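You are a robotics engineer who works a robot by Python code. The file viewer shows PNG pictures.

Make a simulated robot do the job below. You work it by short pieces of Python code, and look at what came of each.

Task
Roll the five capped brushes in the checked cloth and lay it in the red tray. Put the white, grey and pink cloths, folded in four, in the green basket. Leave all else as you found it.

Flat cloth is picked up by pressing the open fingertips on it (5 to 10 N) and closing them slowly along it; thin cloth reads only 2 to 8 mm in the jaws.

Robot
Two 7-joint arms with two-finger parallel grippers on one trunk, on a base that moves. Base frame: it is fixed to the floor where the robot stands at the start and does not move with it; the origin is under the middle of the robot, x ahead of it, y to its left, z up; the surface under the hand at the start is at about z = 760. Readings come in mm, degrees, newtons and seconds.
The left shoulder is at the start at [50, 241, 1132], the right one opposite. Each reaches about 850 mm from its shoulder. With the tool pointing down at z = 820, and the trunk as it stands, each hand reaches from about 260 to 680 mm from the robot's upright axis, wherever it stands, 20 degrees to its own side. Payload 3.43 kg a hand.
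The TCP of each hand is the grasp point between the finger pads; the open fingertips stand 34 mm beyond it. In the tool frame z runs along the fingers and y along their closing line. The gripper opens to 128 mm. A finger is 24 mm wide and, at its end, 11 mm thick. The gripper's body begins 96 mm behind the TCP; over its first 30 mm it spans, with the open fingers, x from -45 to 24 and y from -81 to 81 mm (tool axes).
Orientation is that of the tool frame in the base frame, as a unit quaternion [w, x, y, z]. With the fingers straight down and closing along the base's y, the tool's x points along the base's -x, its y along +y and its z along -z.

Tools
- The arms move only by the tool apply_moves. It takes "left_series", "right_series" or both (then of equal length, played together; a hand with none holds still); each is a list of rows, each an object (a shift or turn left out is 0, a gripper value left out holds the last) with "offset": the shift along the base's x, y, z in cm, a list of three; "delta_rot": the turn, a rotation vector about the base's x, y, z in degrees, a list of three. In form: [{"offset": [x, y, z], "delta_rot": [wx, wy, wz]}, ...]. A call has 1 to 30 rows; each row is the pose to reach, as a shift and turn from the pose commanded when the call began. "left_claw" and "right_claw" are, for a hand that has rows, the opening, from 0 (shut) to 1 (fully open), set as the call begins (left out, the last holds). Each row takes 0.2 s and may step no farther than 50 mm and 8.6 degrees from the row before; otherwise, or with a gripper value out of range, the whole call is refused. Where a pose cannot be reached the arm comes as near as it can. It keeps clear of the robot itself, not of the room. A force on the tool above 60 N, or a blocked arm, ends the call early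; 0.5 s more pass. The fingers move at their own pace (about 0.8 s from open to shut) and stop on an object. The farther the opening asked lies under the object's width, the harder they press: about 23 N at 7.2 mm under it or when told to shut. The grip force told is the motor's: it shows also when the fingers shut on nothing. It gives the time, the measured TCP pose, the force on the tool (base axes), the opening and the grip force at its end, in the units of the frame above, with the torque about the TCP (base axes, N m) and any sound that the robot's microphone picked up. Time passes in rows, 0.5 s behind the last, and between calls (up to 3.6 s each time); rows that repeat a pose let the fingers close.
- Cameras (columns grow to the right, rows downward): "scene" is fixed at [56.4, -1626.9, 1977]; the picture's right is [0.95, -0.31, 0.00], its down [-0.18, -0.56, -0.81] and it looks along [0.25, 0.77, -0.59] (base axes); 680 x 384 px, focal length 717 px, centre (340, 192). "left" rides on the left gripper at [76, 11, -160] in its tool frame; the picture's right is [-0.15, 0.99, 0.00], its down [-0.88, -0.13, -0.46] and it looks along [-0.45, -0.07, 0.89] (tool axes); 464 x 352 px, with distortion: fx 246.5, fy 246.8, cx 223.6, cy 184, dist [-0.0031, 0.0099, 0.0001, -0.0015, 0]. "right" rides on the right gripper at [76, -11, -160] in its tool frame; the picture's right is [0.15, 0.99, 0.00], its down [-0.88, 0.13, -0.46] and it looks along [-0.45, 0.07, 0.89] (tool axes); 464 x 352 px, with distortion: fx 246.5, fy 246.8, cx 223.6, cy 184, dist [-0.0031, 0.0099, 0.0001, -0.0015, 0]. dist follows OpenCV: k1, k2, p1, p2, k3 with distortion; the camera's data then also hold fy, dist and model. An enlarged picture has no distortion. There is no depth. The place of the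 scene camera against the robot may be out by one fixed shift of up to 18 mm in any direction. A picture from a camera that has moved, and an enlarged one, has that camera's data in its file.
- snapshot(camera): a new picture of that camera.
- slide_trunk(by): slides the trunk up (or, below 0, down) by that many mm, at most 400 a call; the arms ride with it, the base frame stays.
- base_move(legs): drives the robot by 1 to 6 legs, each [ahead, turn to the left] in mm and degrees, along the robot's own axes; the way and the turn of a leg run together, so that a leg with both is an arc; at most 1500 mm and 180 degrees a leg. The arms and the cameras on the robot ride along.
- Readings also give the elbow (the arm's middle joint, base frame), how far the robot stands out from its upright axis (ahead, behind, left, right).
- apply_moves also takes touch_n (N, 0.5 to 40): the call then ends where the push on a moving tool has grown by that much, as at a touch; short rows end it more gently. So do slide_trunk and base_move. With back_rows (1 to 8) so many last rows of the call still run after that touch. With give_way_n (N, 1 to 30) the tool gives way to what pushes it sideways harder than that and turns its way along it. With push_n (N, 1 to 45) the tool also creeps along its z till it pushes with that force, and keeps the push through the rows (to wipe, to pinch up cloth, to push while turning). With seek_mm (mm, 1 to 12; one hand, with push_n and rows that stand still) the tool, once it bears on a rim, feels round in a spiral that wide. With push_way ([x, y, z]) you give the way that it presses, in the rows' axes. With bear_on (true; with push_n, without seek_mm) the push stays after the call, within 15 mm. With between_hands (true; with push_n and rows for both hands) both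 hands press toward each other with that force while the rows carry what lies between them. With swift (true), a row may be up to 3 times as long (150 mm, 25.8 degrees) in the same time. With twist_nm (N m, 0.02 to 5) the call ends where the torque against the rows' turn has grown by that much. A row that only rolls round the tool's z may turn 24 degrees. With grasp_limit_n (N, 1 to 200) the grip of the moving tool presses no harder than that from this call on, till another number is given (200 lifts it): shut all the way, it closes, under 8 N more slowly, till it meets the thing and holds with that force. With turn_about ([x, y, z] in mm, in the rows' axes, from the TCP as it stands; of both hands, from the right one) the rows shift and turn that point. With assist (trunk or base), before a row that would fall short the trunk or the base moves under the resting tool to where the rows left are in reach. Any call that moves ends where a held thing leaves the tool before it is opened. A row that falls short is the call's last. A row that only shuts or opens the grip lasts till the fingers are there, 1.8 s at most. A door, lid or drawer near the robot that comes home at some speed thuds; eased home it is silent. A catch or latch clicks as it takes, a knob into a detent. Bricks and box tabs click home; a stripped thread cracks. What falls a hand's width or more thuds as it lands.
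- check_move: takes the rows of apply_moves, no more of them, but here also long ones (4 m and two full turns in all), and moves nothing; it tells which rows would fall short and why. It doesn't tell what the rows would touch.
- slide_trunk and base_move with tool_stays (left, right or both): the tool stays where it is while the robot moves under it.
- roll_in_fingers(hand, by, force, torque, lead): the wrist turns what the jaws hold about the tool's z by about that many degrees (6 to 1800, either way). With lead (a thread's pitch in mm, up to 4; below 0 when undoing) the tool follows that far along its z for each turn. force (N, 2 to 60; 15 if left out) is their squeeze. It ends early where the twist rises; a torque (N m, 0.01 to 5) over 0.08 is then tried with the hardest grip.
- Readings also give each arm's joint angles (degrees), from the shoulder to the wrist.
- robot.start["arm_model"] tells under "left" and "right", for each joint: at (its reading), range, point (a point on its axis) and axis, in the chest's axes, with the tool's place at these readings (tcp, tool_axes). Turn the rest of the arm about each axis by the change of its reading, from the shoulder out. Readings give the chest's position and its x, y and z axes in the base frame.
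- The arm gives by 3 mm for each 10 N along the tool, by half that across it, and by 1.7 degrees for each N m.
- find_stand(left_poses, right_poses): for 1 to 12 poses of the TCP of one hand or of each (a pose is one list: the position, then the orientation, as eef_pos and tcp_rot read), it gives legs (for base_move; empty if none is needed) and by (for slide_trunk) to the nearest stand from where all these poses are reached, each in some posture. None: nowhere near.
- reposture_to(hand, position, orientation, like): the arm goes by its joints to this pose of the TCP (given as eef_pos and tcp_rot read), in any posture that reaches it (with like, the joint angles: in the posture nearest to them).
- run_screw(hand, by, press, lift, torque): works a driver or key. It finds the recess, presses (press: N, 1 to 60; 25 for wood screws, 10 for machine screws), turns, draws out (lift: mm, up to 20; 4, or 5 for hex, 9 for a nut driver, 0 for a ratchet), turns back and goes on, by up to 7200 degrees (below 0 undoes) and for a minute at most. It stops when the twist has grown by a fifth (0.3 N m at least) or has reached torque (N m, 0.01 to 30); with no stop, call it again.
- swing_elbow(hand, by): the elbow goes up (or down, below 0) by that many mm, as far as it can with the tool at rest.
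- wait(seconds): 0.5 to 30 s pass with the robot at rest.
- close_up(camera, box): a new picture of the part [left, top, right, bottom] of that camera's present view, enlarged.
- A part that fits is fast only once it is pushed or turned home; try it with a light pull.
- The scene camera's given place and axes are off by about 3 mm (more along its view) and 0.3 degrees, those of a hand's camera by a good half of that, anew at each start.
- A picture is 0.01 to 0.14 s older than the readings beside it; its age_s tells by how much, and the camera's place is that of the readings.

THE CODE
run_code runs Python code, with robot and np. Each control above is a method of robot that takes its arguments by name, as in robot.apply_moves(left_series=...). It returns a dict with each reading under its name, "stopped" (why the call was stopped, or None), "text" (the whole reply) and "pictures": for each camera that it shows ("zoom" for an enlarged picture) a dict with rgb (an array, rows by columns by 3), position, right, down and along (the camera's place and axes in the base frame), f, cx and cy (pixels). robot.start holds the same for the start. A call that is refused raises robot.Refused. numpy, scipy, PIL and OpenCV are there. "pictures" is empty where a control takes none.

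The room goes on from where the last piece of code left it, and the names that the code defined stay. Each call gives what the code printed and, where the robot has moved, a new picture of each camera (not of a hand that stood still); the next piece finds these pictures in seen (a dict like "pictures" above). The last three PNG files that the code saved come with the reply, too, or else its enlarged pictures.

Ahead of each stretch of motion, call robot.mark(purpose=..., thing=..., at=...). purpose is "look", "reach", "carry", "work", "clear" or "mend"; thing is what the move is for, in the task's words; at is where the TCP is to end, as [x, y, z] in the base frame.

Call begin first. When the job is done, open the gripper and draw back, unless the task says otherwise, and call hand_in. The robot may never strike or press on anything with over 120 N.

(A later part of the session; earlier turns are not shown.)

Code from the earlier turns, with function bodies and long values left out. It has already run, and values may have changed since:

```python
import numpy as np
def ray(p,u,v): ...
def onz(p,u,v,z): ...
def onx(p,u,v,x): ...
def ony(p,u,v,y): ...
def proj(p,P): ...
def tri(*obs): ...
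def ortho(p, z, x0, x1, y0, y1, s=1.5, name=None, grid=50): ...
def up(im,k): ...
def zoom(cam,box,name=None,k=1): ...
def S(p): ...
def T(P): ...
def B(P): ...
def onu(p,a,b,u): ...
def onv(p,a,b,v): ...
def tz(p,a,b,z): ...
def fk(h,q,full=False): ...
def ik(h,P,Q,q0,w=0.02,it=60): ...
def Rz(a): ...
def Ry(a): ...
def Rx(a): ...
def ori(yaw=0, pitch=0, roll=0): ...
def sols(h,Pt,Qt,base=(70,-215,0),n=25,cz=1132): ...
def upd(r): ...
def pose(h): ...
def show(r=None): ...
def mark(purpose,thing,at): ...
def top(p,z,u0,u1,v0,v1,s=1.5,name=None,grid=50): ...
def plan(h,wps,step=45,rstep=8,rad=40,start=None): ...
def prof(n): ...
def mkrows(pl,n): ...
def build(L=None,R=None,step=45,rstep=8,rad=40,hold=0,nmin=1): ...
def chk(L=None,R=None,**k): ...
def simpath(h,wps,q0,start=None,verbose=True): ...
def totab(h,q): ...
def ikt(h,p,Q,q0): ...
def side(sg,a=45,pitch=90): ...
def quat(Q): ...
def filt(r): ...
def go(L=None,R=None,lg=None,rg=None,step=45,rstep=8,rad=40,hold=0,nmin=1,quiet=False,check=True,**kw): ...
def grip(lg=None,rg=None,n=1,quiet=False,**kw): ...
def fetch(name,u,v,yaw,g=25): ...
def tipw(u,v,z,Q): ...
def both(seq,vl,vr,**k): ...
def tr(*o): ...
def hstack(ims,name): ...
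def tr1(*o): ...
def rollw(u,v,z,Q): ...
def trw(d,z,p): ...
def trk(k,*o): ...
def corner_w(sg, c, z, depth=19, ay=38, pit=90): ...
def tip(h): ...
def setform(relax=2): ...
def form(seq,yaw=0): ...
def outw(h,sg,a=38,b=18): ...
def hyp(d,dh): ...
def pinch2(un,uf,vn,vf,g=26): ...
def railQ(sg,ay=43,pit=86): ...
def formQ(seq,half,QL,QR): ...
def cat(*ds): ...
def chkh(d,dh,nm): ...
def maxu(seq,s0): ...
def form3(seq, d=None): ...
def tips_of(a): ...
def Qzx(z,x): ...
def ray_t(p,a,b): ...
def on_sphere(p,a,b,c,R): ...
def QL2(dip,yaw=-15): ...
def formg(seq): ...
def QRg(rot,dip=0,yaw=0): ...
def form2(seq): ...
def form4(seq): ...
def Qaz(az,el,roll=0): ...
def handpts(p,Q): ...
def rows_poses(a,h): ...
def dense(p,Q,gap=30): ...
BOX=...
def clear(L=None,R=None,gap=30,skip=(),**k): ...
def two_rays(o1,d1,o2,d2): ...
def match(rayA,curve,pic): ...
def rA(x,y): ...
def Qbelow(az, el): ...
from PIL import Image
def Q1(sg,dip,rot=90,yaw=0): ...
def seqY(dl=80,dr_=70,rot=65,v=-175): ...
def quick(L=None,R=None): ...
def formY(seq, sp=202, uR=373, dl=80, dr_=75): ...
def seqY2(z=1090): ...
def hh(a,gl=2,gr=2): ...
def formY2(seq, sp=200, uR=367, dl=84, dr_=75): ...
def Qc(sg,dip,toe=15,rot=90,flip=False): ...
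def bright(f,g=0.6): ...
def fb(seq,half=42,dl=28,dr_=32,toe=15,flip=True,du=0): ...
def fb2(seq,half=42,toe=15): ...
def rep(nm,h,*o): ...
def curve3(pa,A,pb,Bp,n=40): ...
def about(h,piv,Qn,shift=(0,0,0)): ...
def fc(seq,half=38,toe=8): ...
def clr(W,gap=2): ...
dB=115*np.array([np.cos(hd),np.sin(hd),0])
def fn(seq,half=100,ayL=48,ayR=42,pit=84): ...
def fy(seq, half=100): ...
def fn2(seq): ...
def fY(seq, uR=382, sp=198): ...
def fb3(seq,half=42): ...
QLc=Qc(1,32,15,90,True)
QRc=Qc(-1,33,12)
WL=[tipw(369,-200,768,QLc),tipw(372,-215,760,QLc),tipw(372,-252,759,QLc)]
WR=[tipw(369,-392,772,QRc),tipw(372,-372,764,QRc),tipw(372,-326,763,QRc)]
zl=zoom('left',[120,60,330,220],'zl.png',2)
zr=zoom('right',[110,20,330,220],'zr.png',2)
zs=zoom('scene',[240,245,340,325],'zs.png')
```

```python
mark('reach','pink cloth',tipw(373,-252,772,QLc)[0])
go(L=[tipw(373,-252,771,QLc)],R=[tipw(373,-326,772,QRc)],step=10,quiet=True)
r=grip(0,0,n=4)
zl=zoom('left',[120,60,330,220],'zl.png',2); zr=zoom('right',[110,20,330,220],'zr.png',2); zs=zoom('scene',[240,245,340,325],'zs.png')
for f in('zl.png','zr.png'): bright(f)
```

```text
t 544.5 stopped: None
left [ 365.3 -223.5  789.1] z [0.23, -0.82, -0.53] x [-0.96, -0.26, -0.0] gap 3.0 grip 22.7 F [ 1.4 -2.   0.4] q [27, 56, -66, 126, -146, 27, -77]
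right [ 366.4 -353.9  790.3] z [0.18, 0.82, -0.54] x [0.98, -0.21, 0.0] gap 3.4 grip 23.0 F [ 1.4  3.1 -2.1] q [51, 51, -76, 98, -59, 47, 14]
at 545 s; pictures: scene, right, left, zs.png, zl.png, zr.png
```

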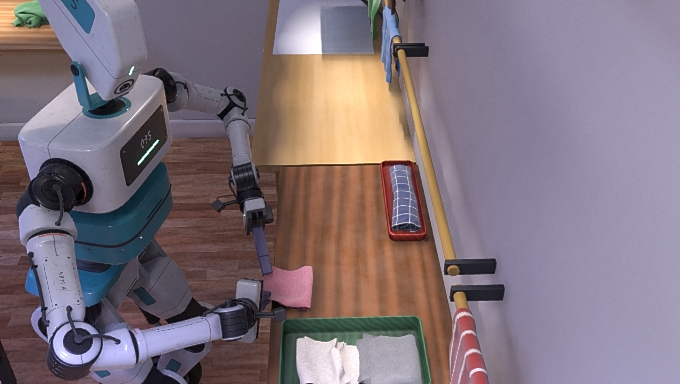

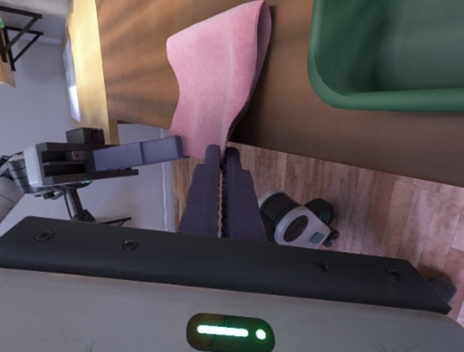

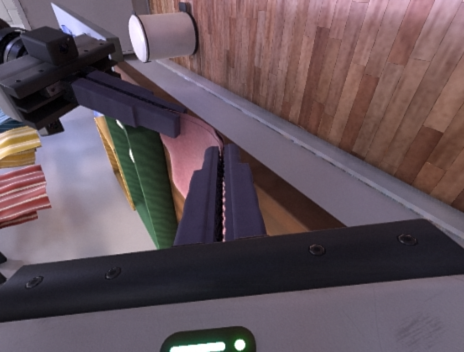

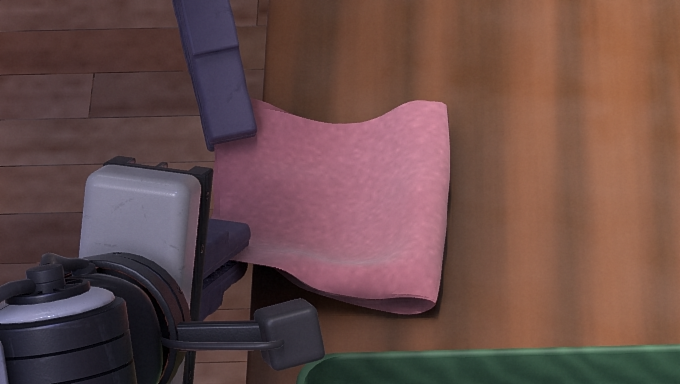

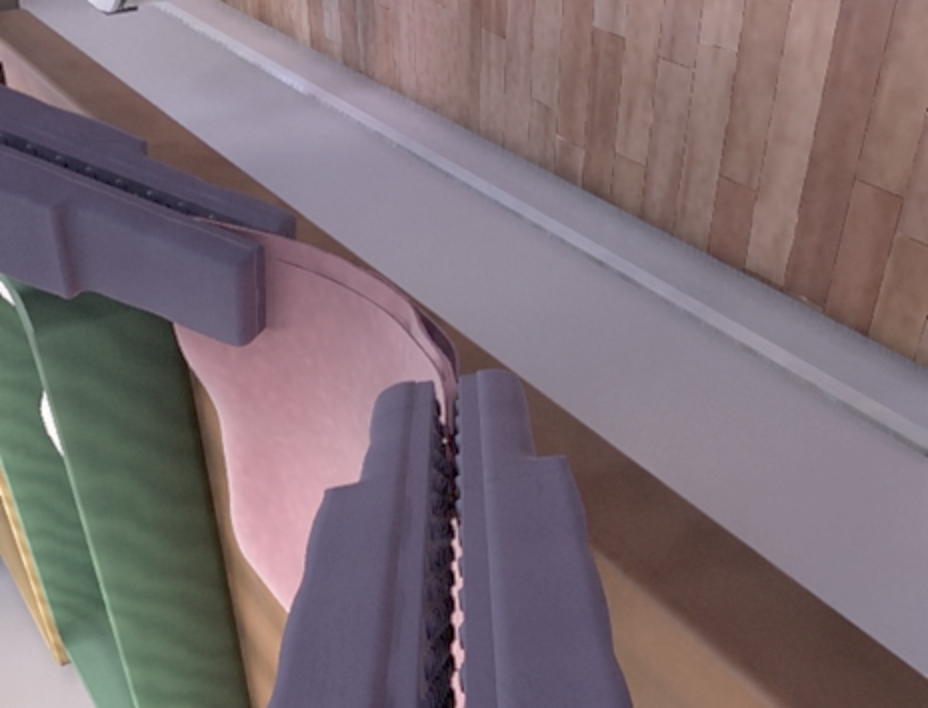

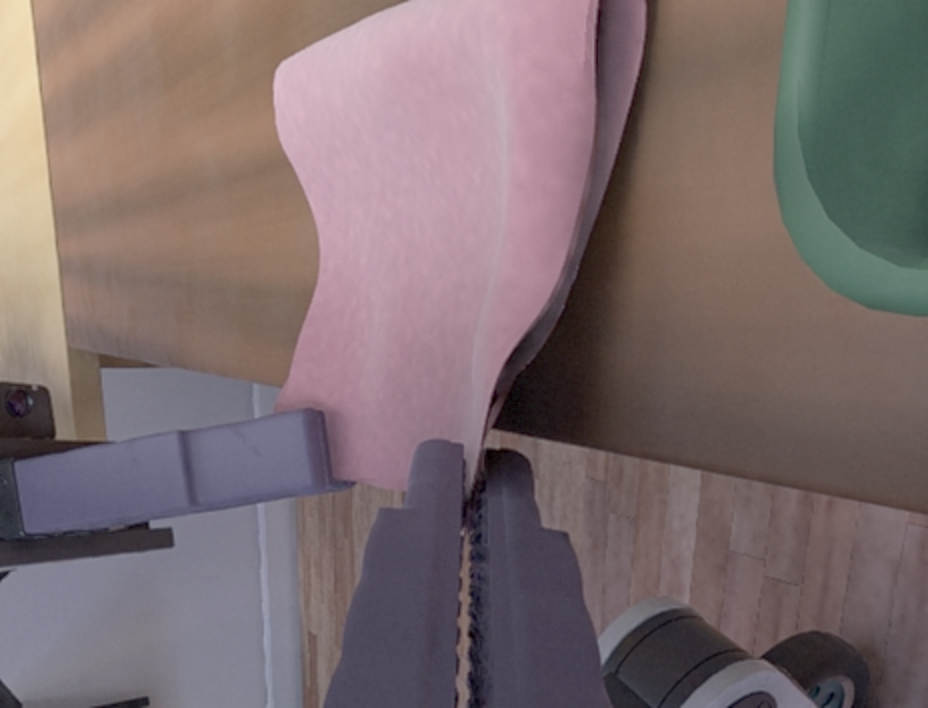

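```python
W=fc([(412,-292,830,122,28,31),(440,-300,895,125,32,34)],half=38)
clear(W['L'],W['R'],3,skip=('pink',),step=30); print(quick(**W)); print(hh(build(**W,step=30),3,3))
mark('carry','pink cloth',W['L'][-1][0])
r=go(**W,step=28)
zl=zoom('left',[60,40,330,300],'zl.png',2); zr=zoom('right',[60,0,330,220],'zr.png',2); zs=zoom('scene',[240,210,370,325],'zs.png')
for f in('zl.png','zr.png'): bright(f)
```

```text
left {'table': (7, 1)}
right {'table': (8, 1), 'bkL': (34, 2), 'bkN': (15, 4)}
every row is in reach
[56, 57, 58, 59, 60, 60, 59, 59]
t 546.6 stopped: None
left [ 446.5 -233.6  912.5] z [-0.21, -0.84, -0.5] x [-0.81, -0.14, 0.57] gap 3.0 grip 22.9 F [ 0.6 -0.4 -0.1] q [64, 52, -72, 101, -57, 49, -110]
right [ 446.8 -365.9  912.9] z [-0.23, 0.82, -0.52] x [0.81, -0.14, -0.57] gap 3.4 grip 22.3 F [ 1.   2.2 -1.6] q [76, 26, -79, 56, -44, 90, 38]
at 547 s; pictures: scene, right, left, zs.png, zl.png, zr.png
```

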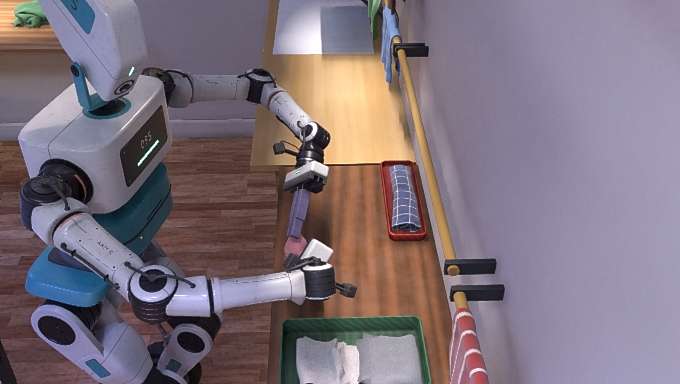

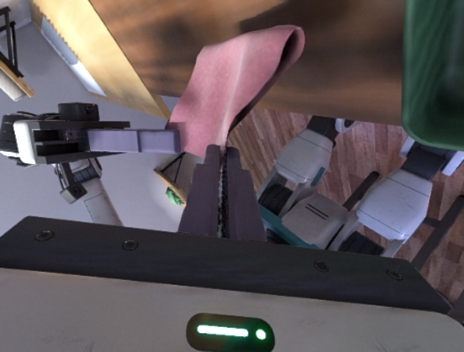

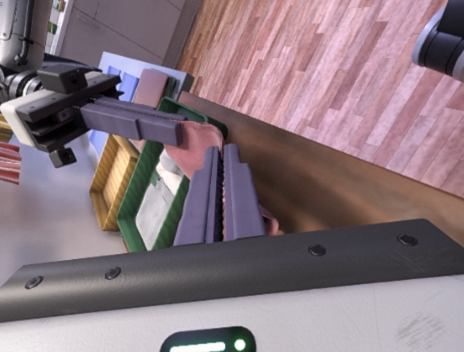

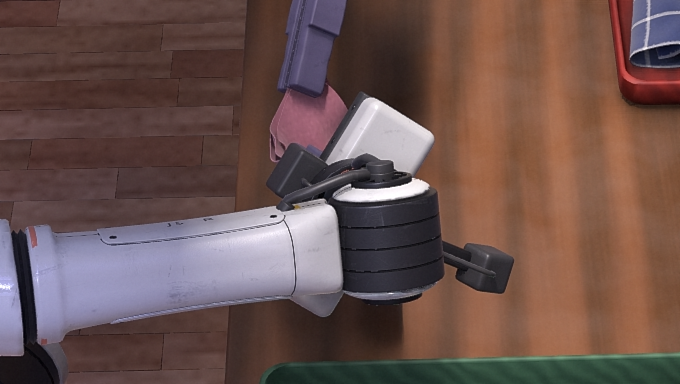

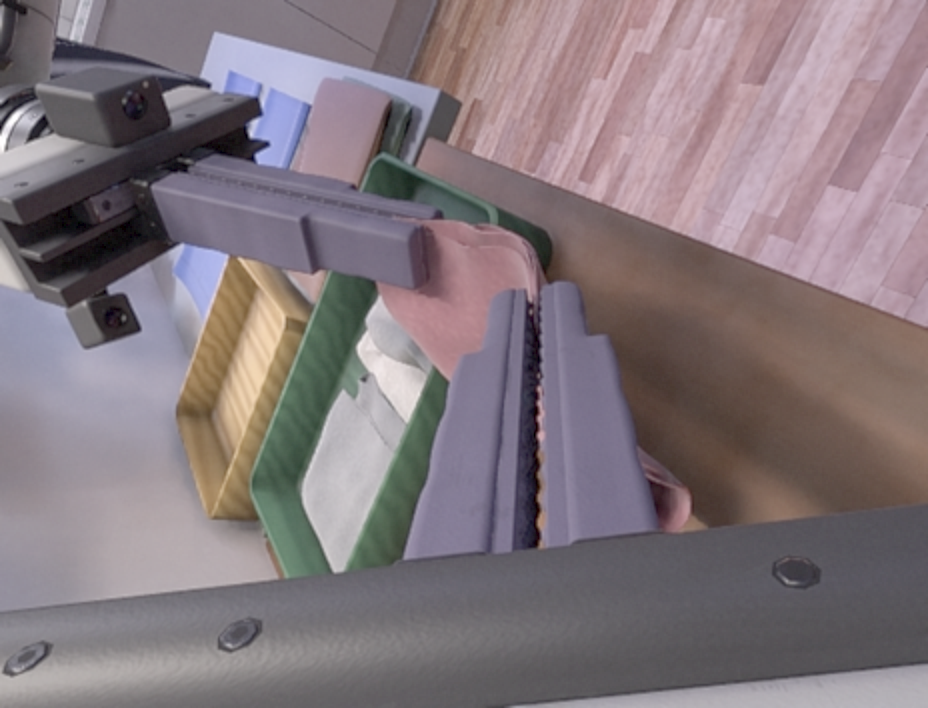

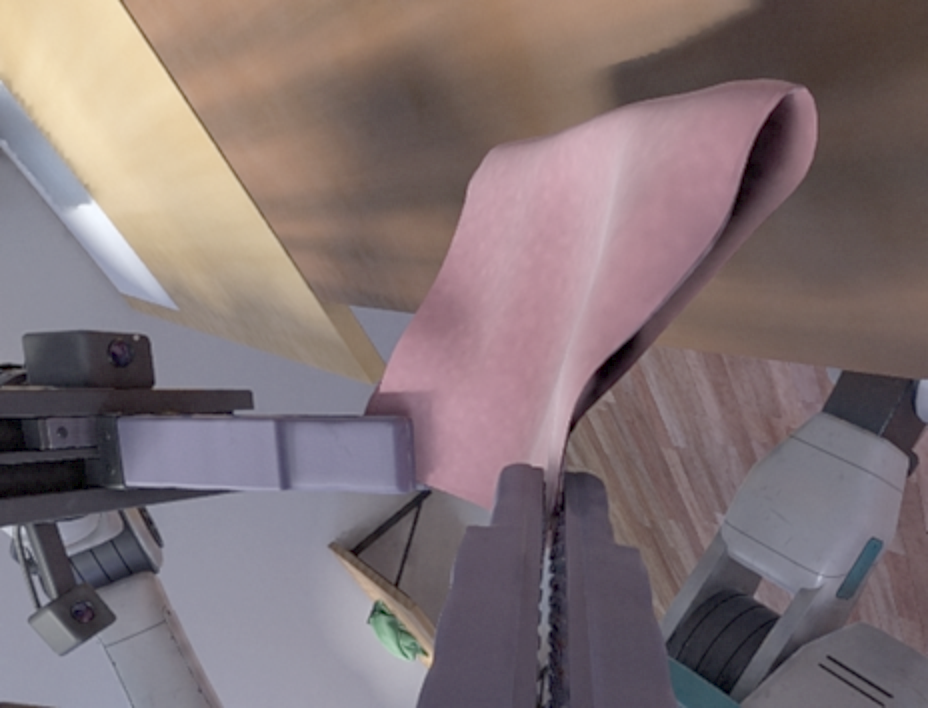

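```python
mark('carry','pink cloth',pose('left')[0]+dB)
r=upd(robot.base_move(legs=[[115,0]])); show(r); filt(r); print(tip('left'),tip('right'))
W=fc([(570,-400,925,90,40,40),(590,-470,930,70,47,47),(615,-525,928,60,52,52),(640,-527,900,55,55,55)])
clear(W['L'],W['R'],3,skip=('pink',),step=35); print(quick(**W)); print(hh(build(**W,step=35),3,3))
zs=zoom('scene',[270,300,440,384],'zs.png',2)
```

```text
t 548.1 stopped: None
left [ 555.5 -263.2  912.2] z [-0.21, -0.84, -0.5] x [-0.81, -0.14, 0.57] gap 3.0 grip 23.1 F [-0.4 -1.4  0.8] q [64, 52, -72, 101, -57, 50, -110]
right [ 556.6 -395.1  912.4] z [-0.23, 0.82, -0.52] x [0.81, -0.14, -0.57] gap 3.4 grip 23.3 F [ 3.4  3.5 -2.1] q [76, 26, -79, 56, -44, 90, 38]
[ 548.3 -291.8  895.2] [ 548.8 -367.2  894.6]
left {}
right {}
every row is in reach
[58, 58, 57, 57, 56, 54, 53, 53, 53, 53, 52]
at 548 s; pictures: scene, right, left, zs.png
```

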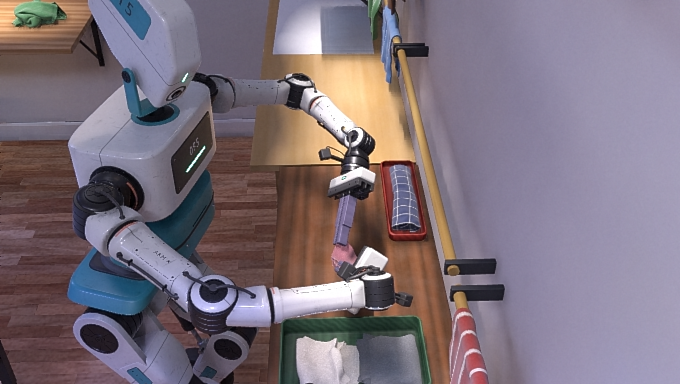

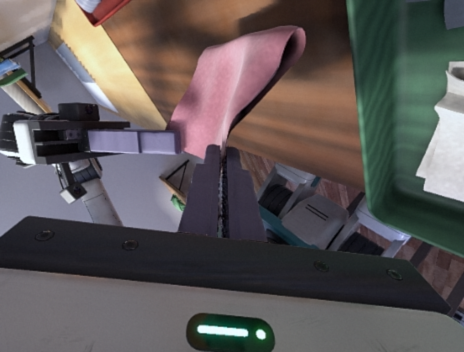

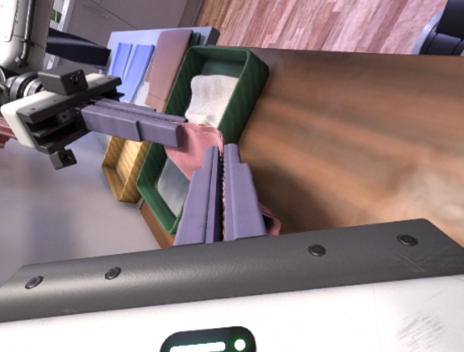

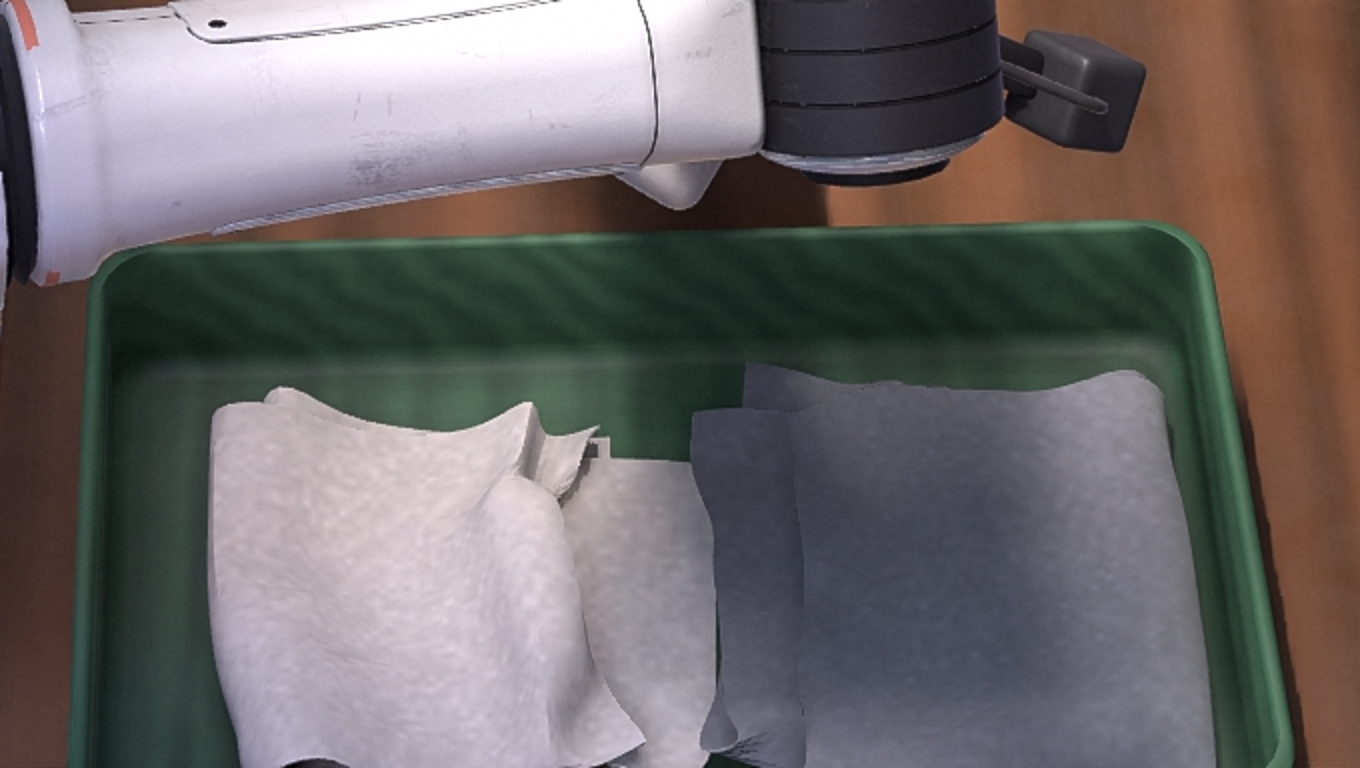

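```python
W=fc([(560,-365,925,100,37,38),(578,-450,934,72,46,46),(612,-518,930,60,52,52),(636,-527,900,55,55,55)])
clear(W['L'],W['R'],3,skip=('pink',),step=35); print(quick(**W))
mark('carry','pink cloth',W['L'][-1][0])
r=go(**W,step=28)
pl=robot.snapshot(camera='left')['pictures']['left']; pr=robot.snapshot(camera='right')['pictures']['right']
Image.fromarray(up(pl['rgb'],2)).save('l.png'); Image.fromarray(up(pr['rgb'],2)).save('r.png'); zs=zoom('scene',[290,270,460,384],'zs.png',2)
for f in('l.png','r.png'): bright(f,0.75)
```

```text
left {}
right {}
every row is in reach
t 551.0 stopped: None
left [ 618.4 -469.8  921.9] z [0.53, -0.57, -0.62] x [-0.81, -0.14, -0.57] gap 3.0 grip 22.9 F [ 0.5 -2.9  0.5] q [84, 9, -93, 90, -141, 57, -71]
right [ 618.  -584.   921.5] z [0.53, 0.57, -0.62] x [0.81, -0.14, 0.57] gap 3.4 grip 22.8 F [-0.3  5.3  1.8] q [69, 55, -67, 78, -64, 56, -9]
at 551 s; pictures: scene, right, left, zs.png, l.png, r.png
```

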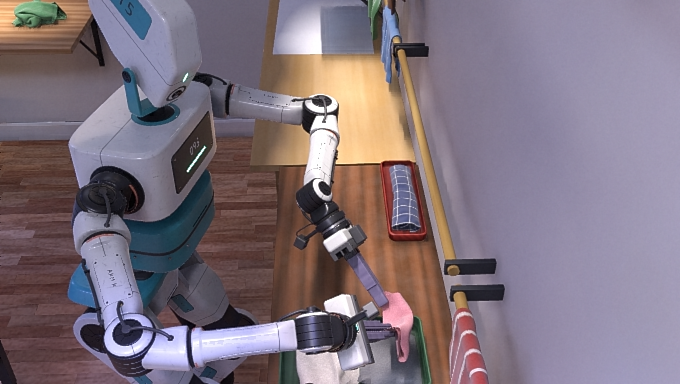

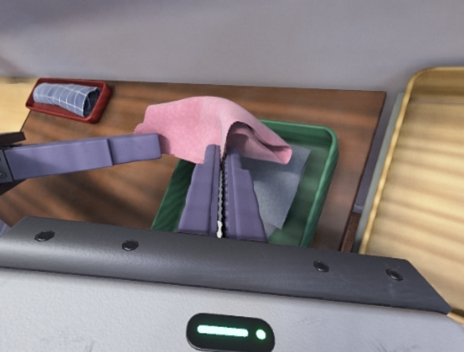

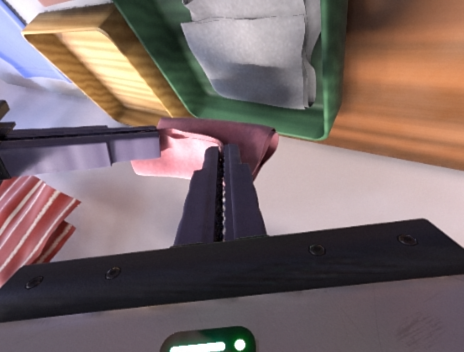

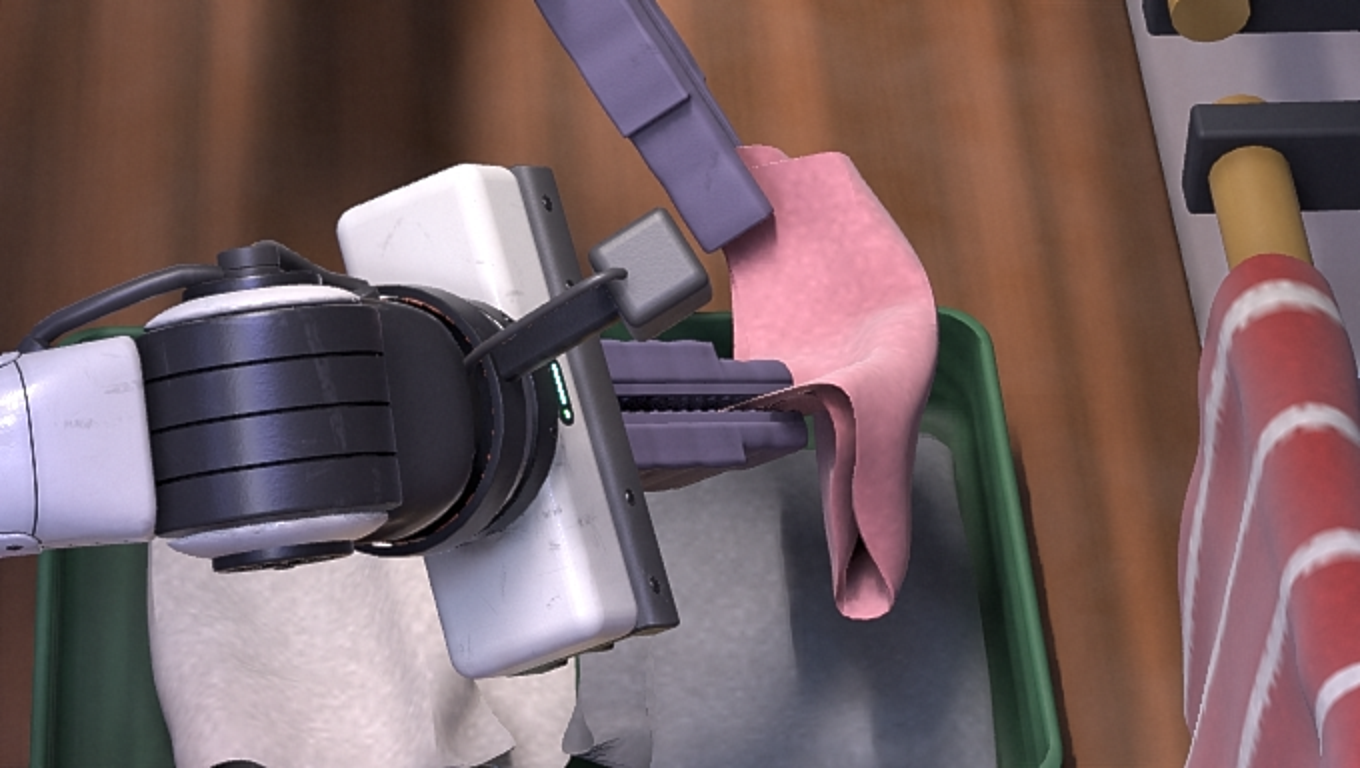

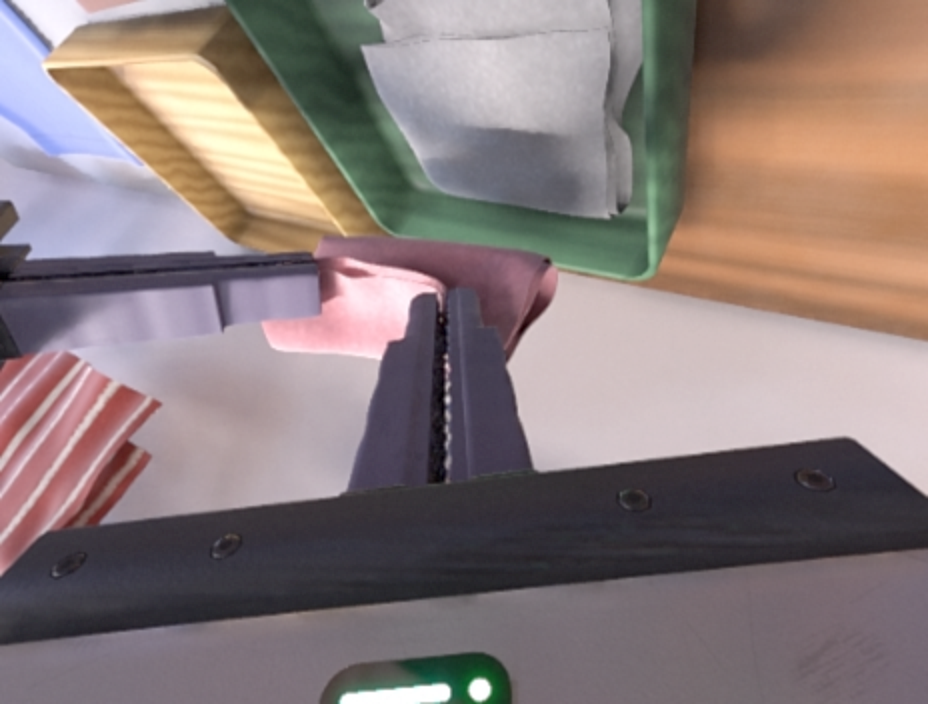

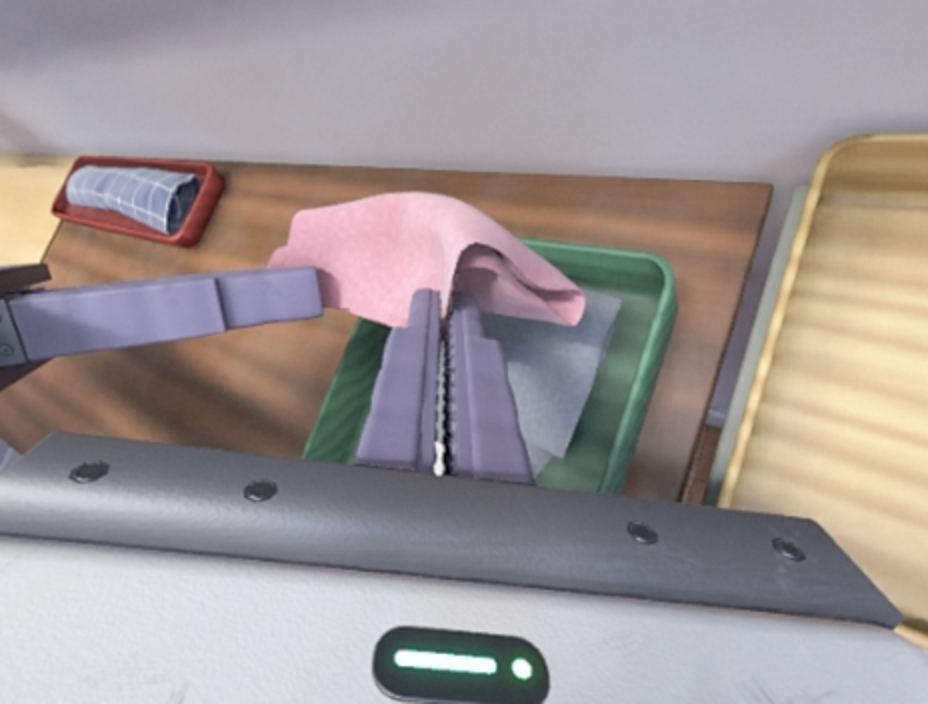

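```python
print('fold R',tr((pr,580,318),(S(zs),865,617)), tr((pl,325,238),(S(zs),840,612)))
print('fold L',[np.round(onu(pl,553/2,265/2,u)).tolist() for u in (660,670,680,690,700)])
print('grey far L',[np.round(tz(pl,610/2,217/2,z)).tolist() for z in (770,776,782)], 'grey far R',tr((pr,619,302),(pl,440,190)))
```

```text
fold R (array([ 665.1, -599.6,  846.7]), [1.7, 1.7]) (array([ 656.1, -608.5,  860.2]), [1.9, 1.9])
fold L [[660.0, -466.0, 849.0], [670.0, -471.0, 842.0], [680.0, -476.0, 836.0], [690.0, -481.0, 829.0], [700.0, -485.0, 822.0]]
grey far L [[717.0, -473.0, 770.0], [710.0, -470.0, 776.0], [703.0, -468.0, 782.0]] grey far R (array([ 706.7, -594.1,  773.5]), [0.1, 0.1])
at 551 s; pictures: none, as the robot has not moved
```

```python
W=fc([(664,-527,868,55,55,55),(673,-527,832,57,55,55),(655,-528,820,67,56,56),(626,-529,805,79,57,57),(602,-530,790,87,57,57)],half=39)
clear(W['L'],W['R'],3,skip=('pink',),step=20,rad=15); print(quick(**W)); print(hh(build(**W,step=20,rad=15),3,3))
```

```text
left {'bkL': (15, 10), 'bkF': (42, 5), 'table': (23, 10)}
right {'stripe': (20, 8), 'bkR': (23, 10), 'bkF': (42, 5), 'table': (23, 10)}
every row is in reach
[52, 53, 54, 54, 54, 54, 54, 54, 54, 54]
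at 551 s; pictures: scene
```

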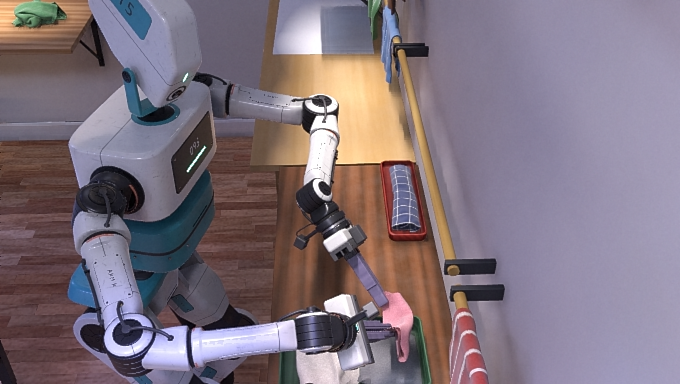

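```python
W=fc([(664,-527,868,55,55,55),(673,-527,832,57,55,55),(657,-528,821,66,56,56)],half=39)
mark('carry','pink cloth',tipw(602,-491,790,Qc(1,57,8,87,True))[0])
r=go(**W,step=16,rad=15)
pl=robot.snapshot(camera='left')['pictures']['left']; pr=robot.snapshot(camera='right')['pictures']['right']
Image.fromarray(up(pl['rgb'],2)).save('l.png'); Image.fromarray(up(pr['rgb'],2)).save('r.png'); zs=zoom('scene',[290,270,460,384],'zs.png',2)
for f in('l.png','r.png'): bright(f,0.75)
```

```text
t 553.3 stopped: None
left [ 643.  -471.2  844.5] z [0.41, -0.55, -0.72] x [-0.9, -0.14, -0.41] gap 3.0 grip 22.8 F [ 1.7 -3.1  0.6] q [79, 7, -95, 76, -130, 47, -80]
right [ 643.5 -585.4  845.4] z [0.41, 0.55, -0.73] x [0.91, -0.14, 0.4] gap 3.4 grip 23.2 F [ 0.2  4.5 -0.5] q [70, 42, -72, 59, -67, 63, -10]
at 553 s; pictures: scene, right, left, zs.png, l.png, r.png
```

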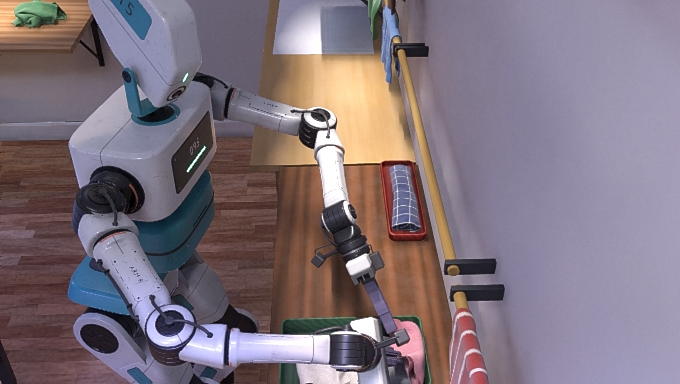

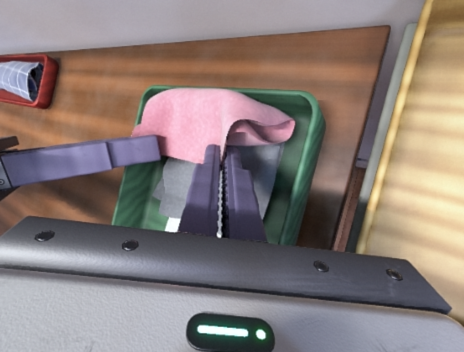

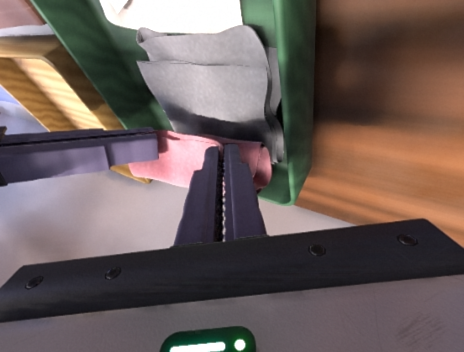

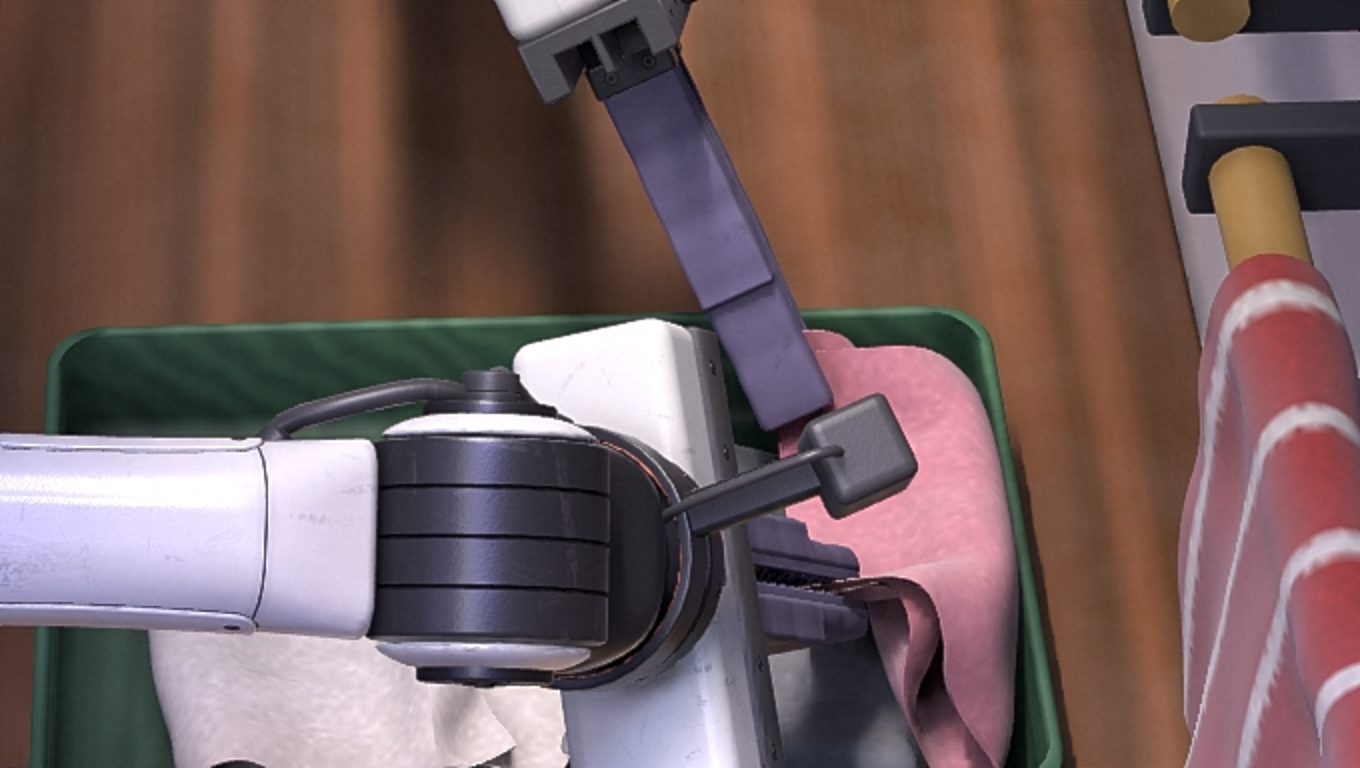

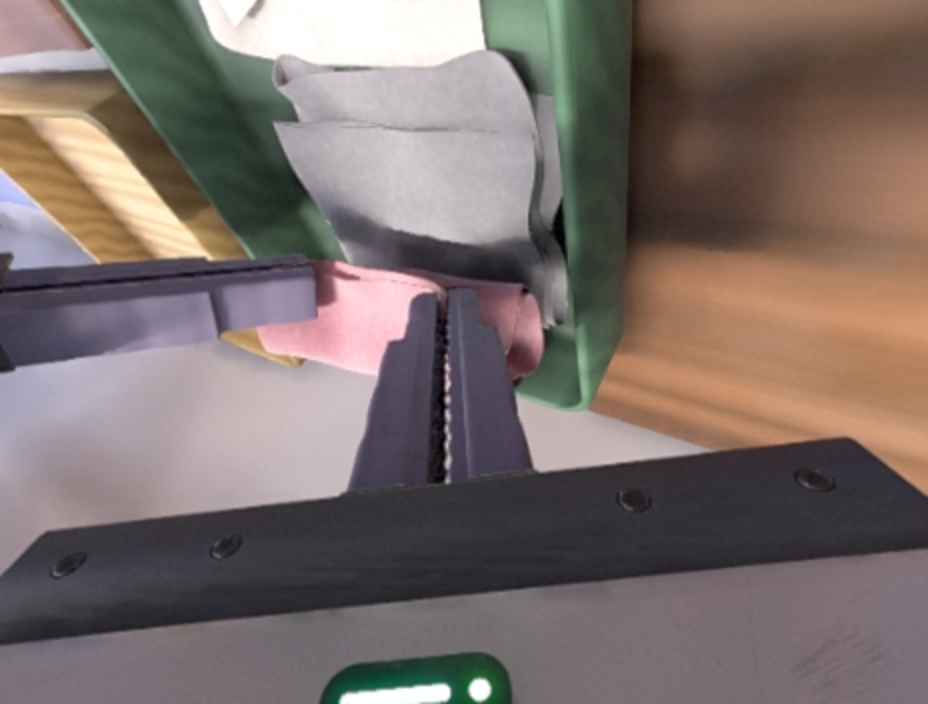

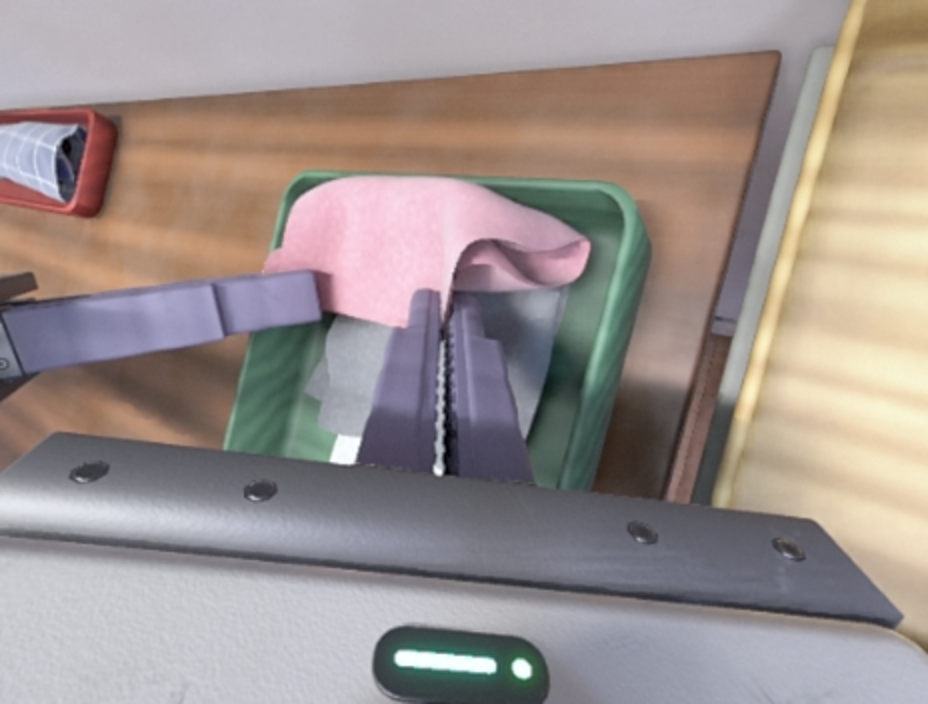

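```python
print('fold R',tr((pr,588,245),(pl,345,262)))
W=fc([(640,-529,810,73,57,57),(620,-529,800,81,57,57),(603,-530,788,87,57,57)],half=39)
clear(W['L'],W['R'],3,skip=('pink',),step=16,rad=15)
r=go(**W,step=16,rad=15)
pl=robot.snapshot(camera='left')['pictures']['left']; pr=robot.snapshot(camera='right')['pictures']['right']
Image.fromarray(up(pl['rgb'],2)).save('l.png'); Image.fromarray(up(pr['rgb'],2)).save('r.png'); zs=zoom('scene',[290,270,460,384],'zs.png',2)
for f in('l.png','r.png'): bright(f,0.75)
```

```text
fold R (array([ 701.4, -604.7,  773.4]), [8.1, 8.1])
left {'table': (21, 5), 'bkL': (15, 5)}
right {'table': (21, 5), 'bkR': (22, 5), 'stripe': (21, 5)}
t 554.9 stopped: None
left [ 598.7 -472.9  817.6] z [0.11, -0.54, -0.84] x [-0.99, -0.14, -0.05] gap 3.0 grip 23.0 F [ 0.2 -3.   0. ] q [76, 5, -89, 68, -104, 51, -93]
right [ 599.  -586.9  816.8] z [0.13, 0.54, -0.83] x [0.99, -0.14, 0.06] gap 3.4 grip 22.7 F [0.  3.1 2.7] q [73, 37, -78, 50, -68, 79, -2]
at 555 s; pictures: scene, right, left, zs.png, l.png, r.png
```

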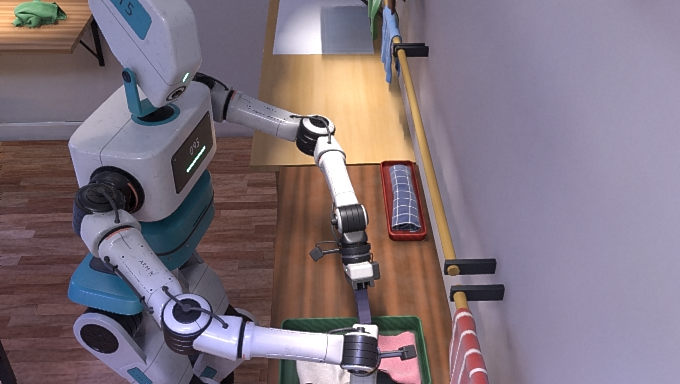

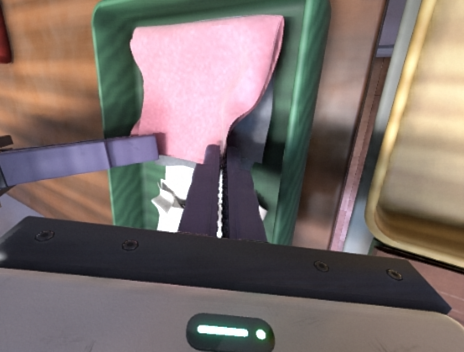

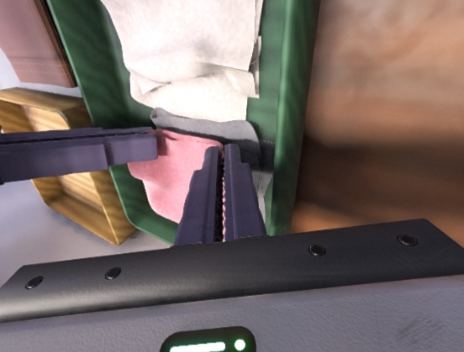

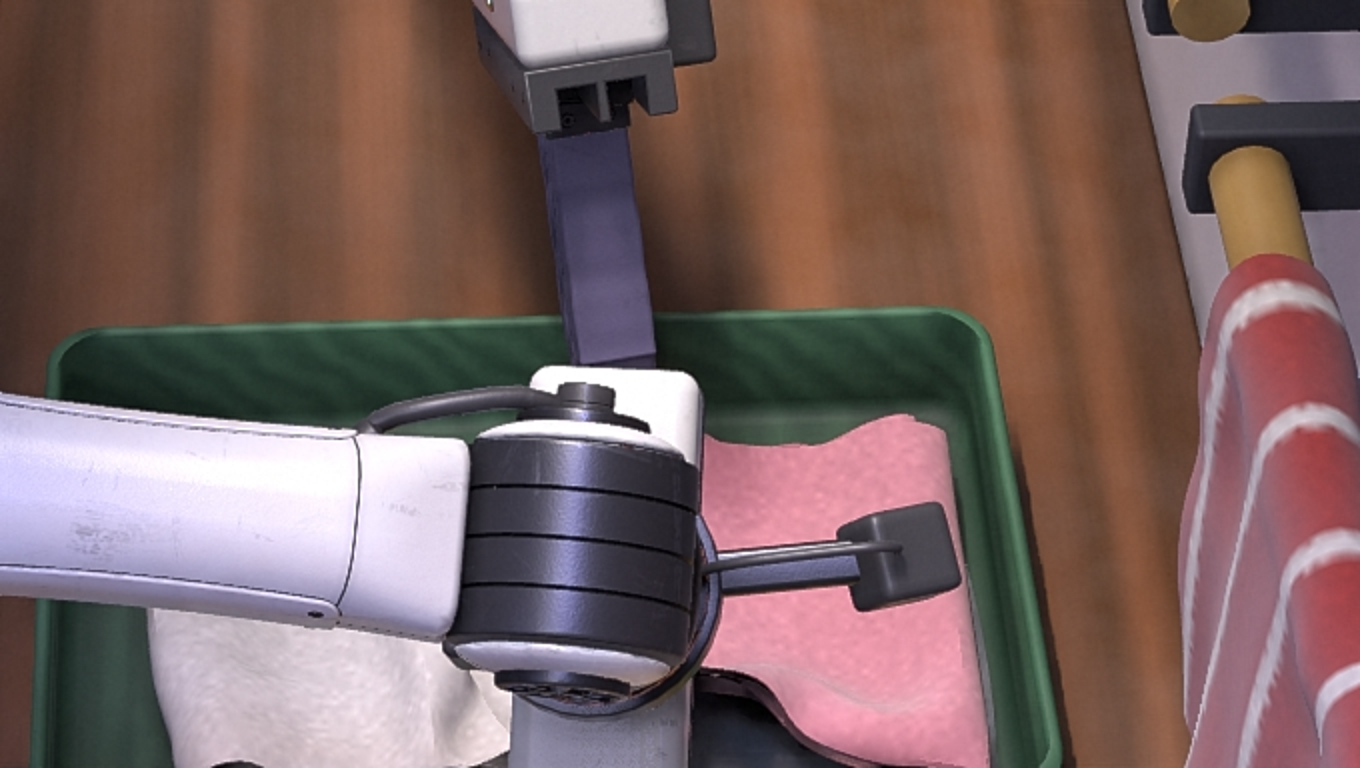

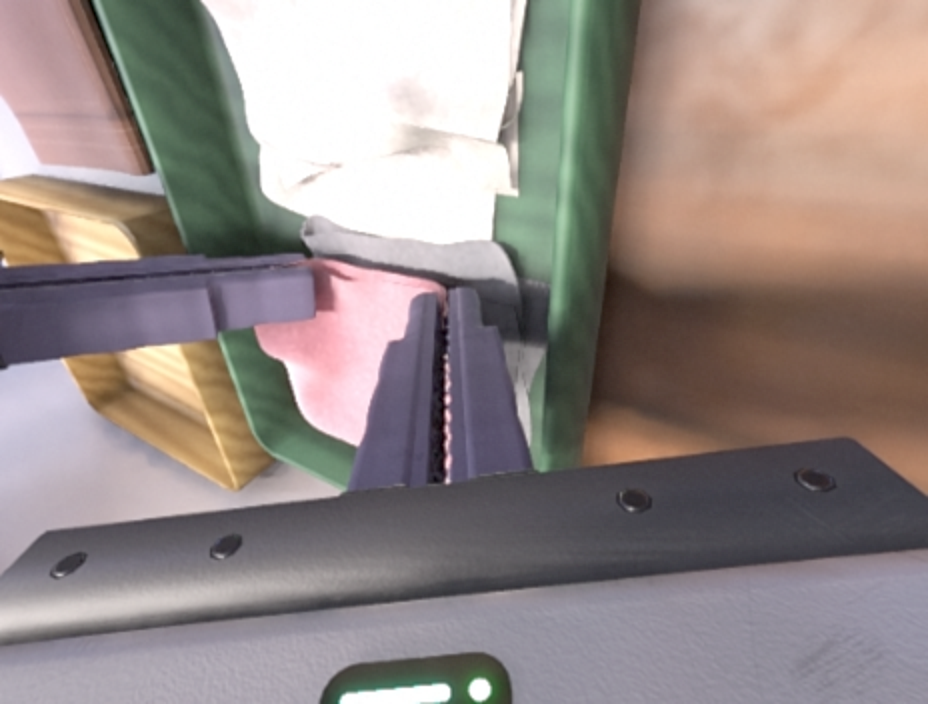

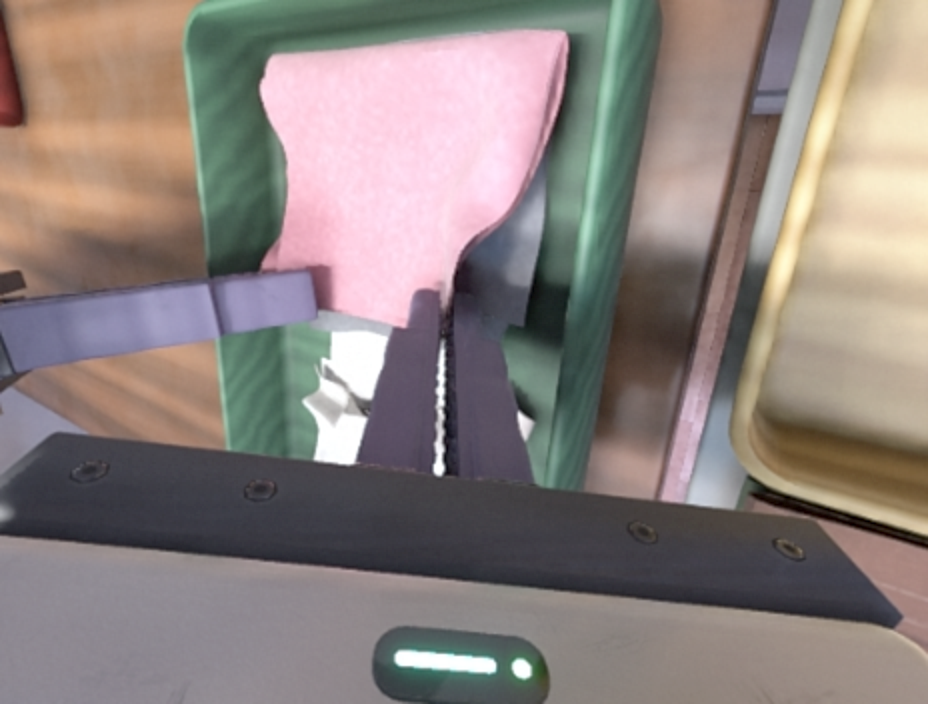

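```python
wl0=zoom('left',[90,0,290,140],'zl.png',2); wr0=zoom('right',[130,150,290,240],'zr.png',2)
for f in('zl.png','zr.png'): bright(f,1.8)
print('pink fold',np.round(tz(pr,272/2,55/2,785)),np.round(tz(pr,565/2,32/2,785)))
```

```text
pink fold [ 708. -461.  785.] [ 705. -602.  785.]
at 555 s; pictures: zl.png, zr.png
```

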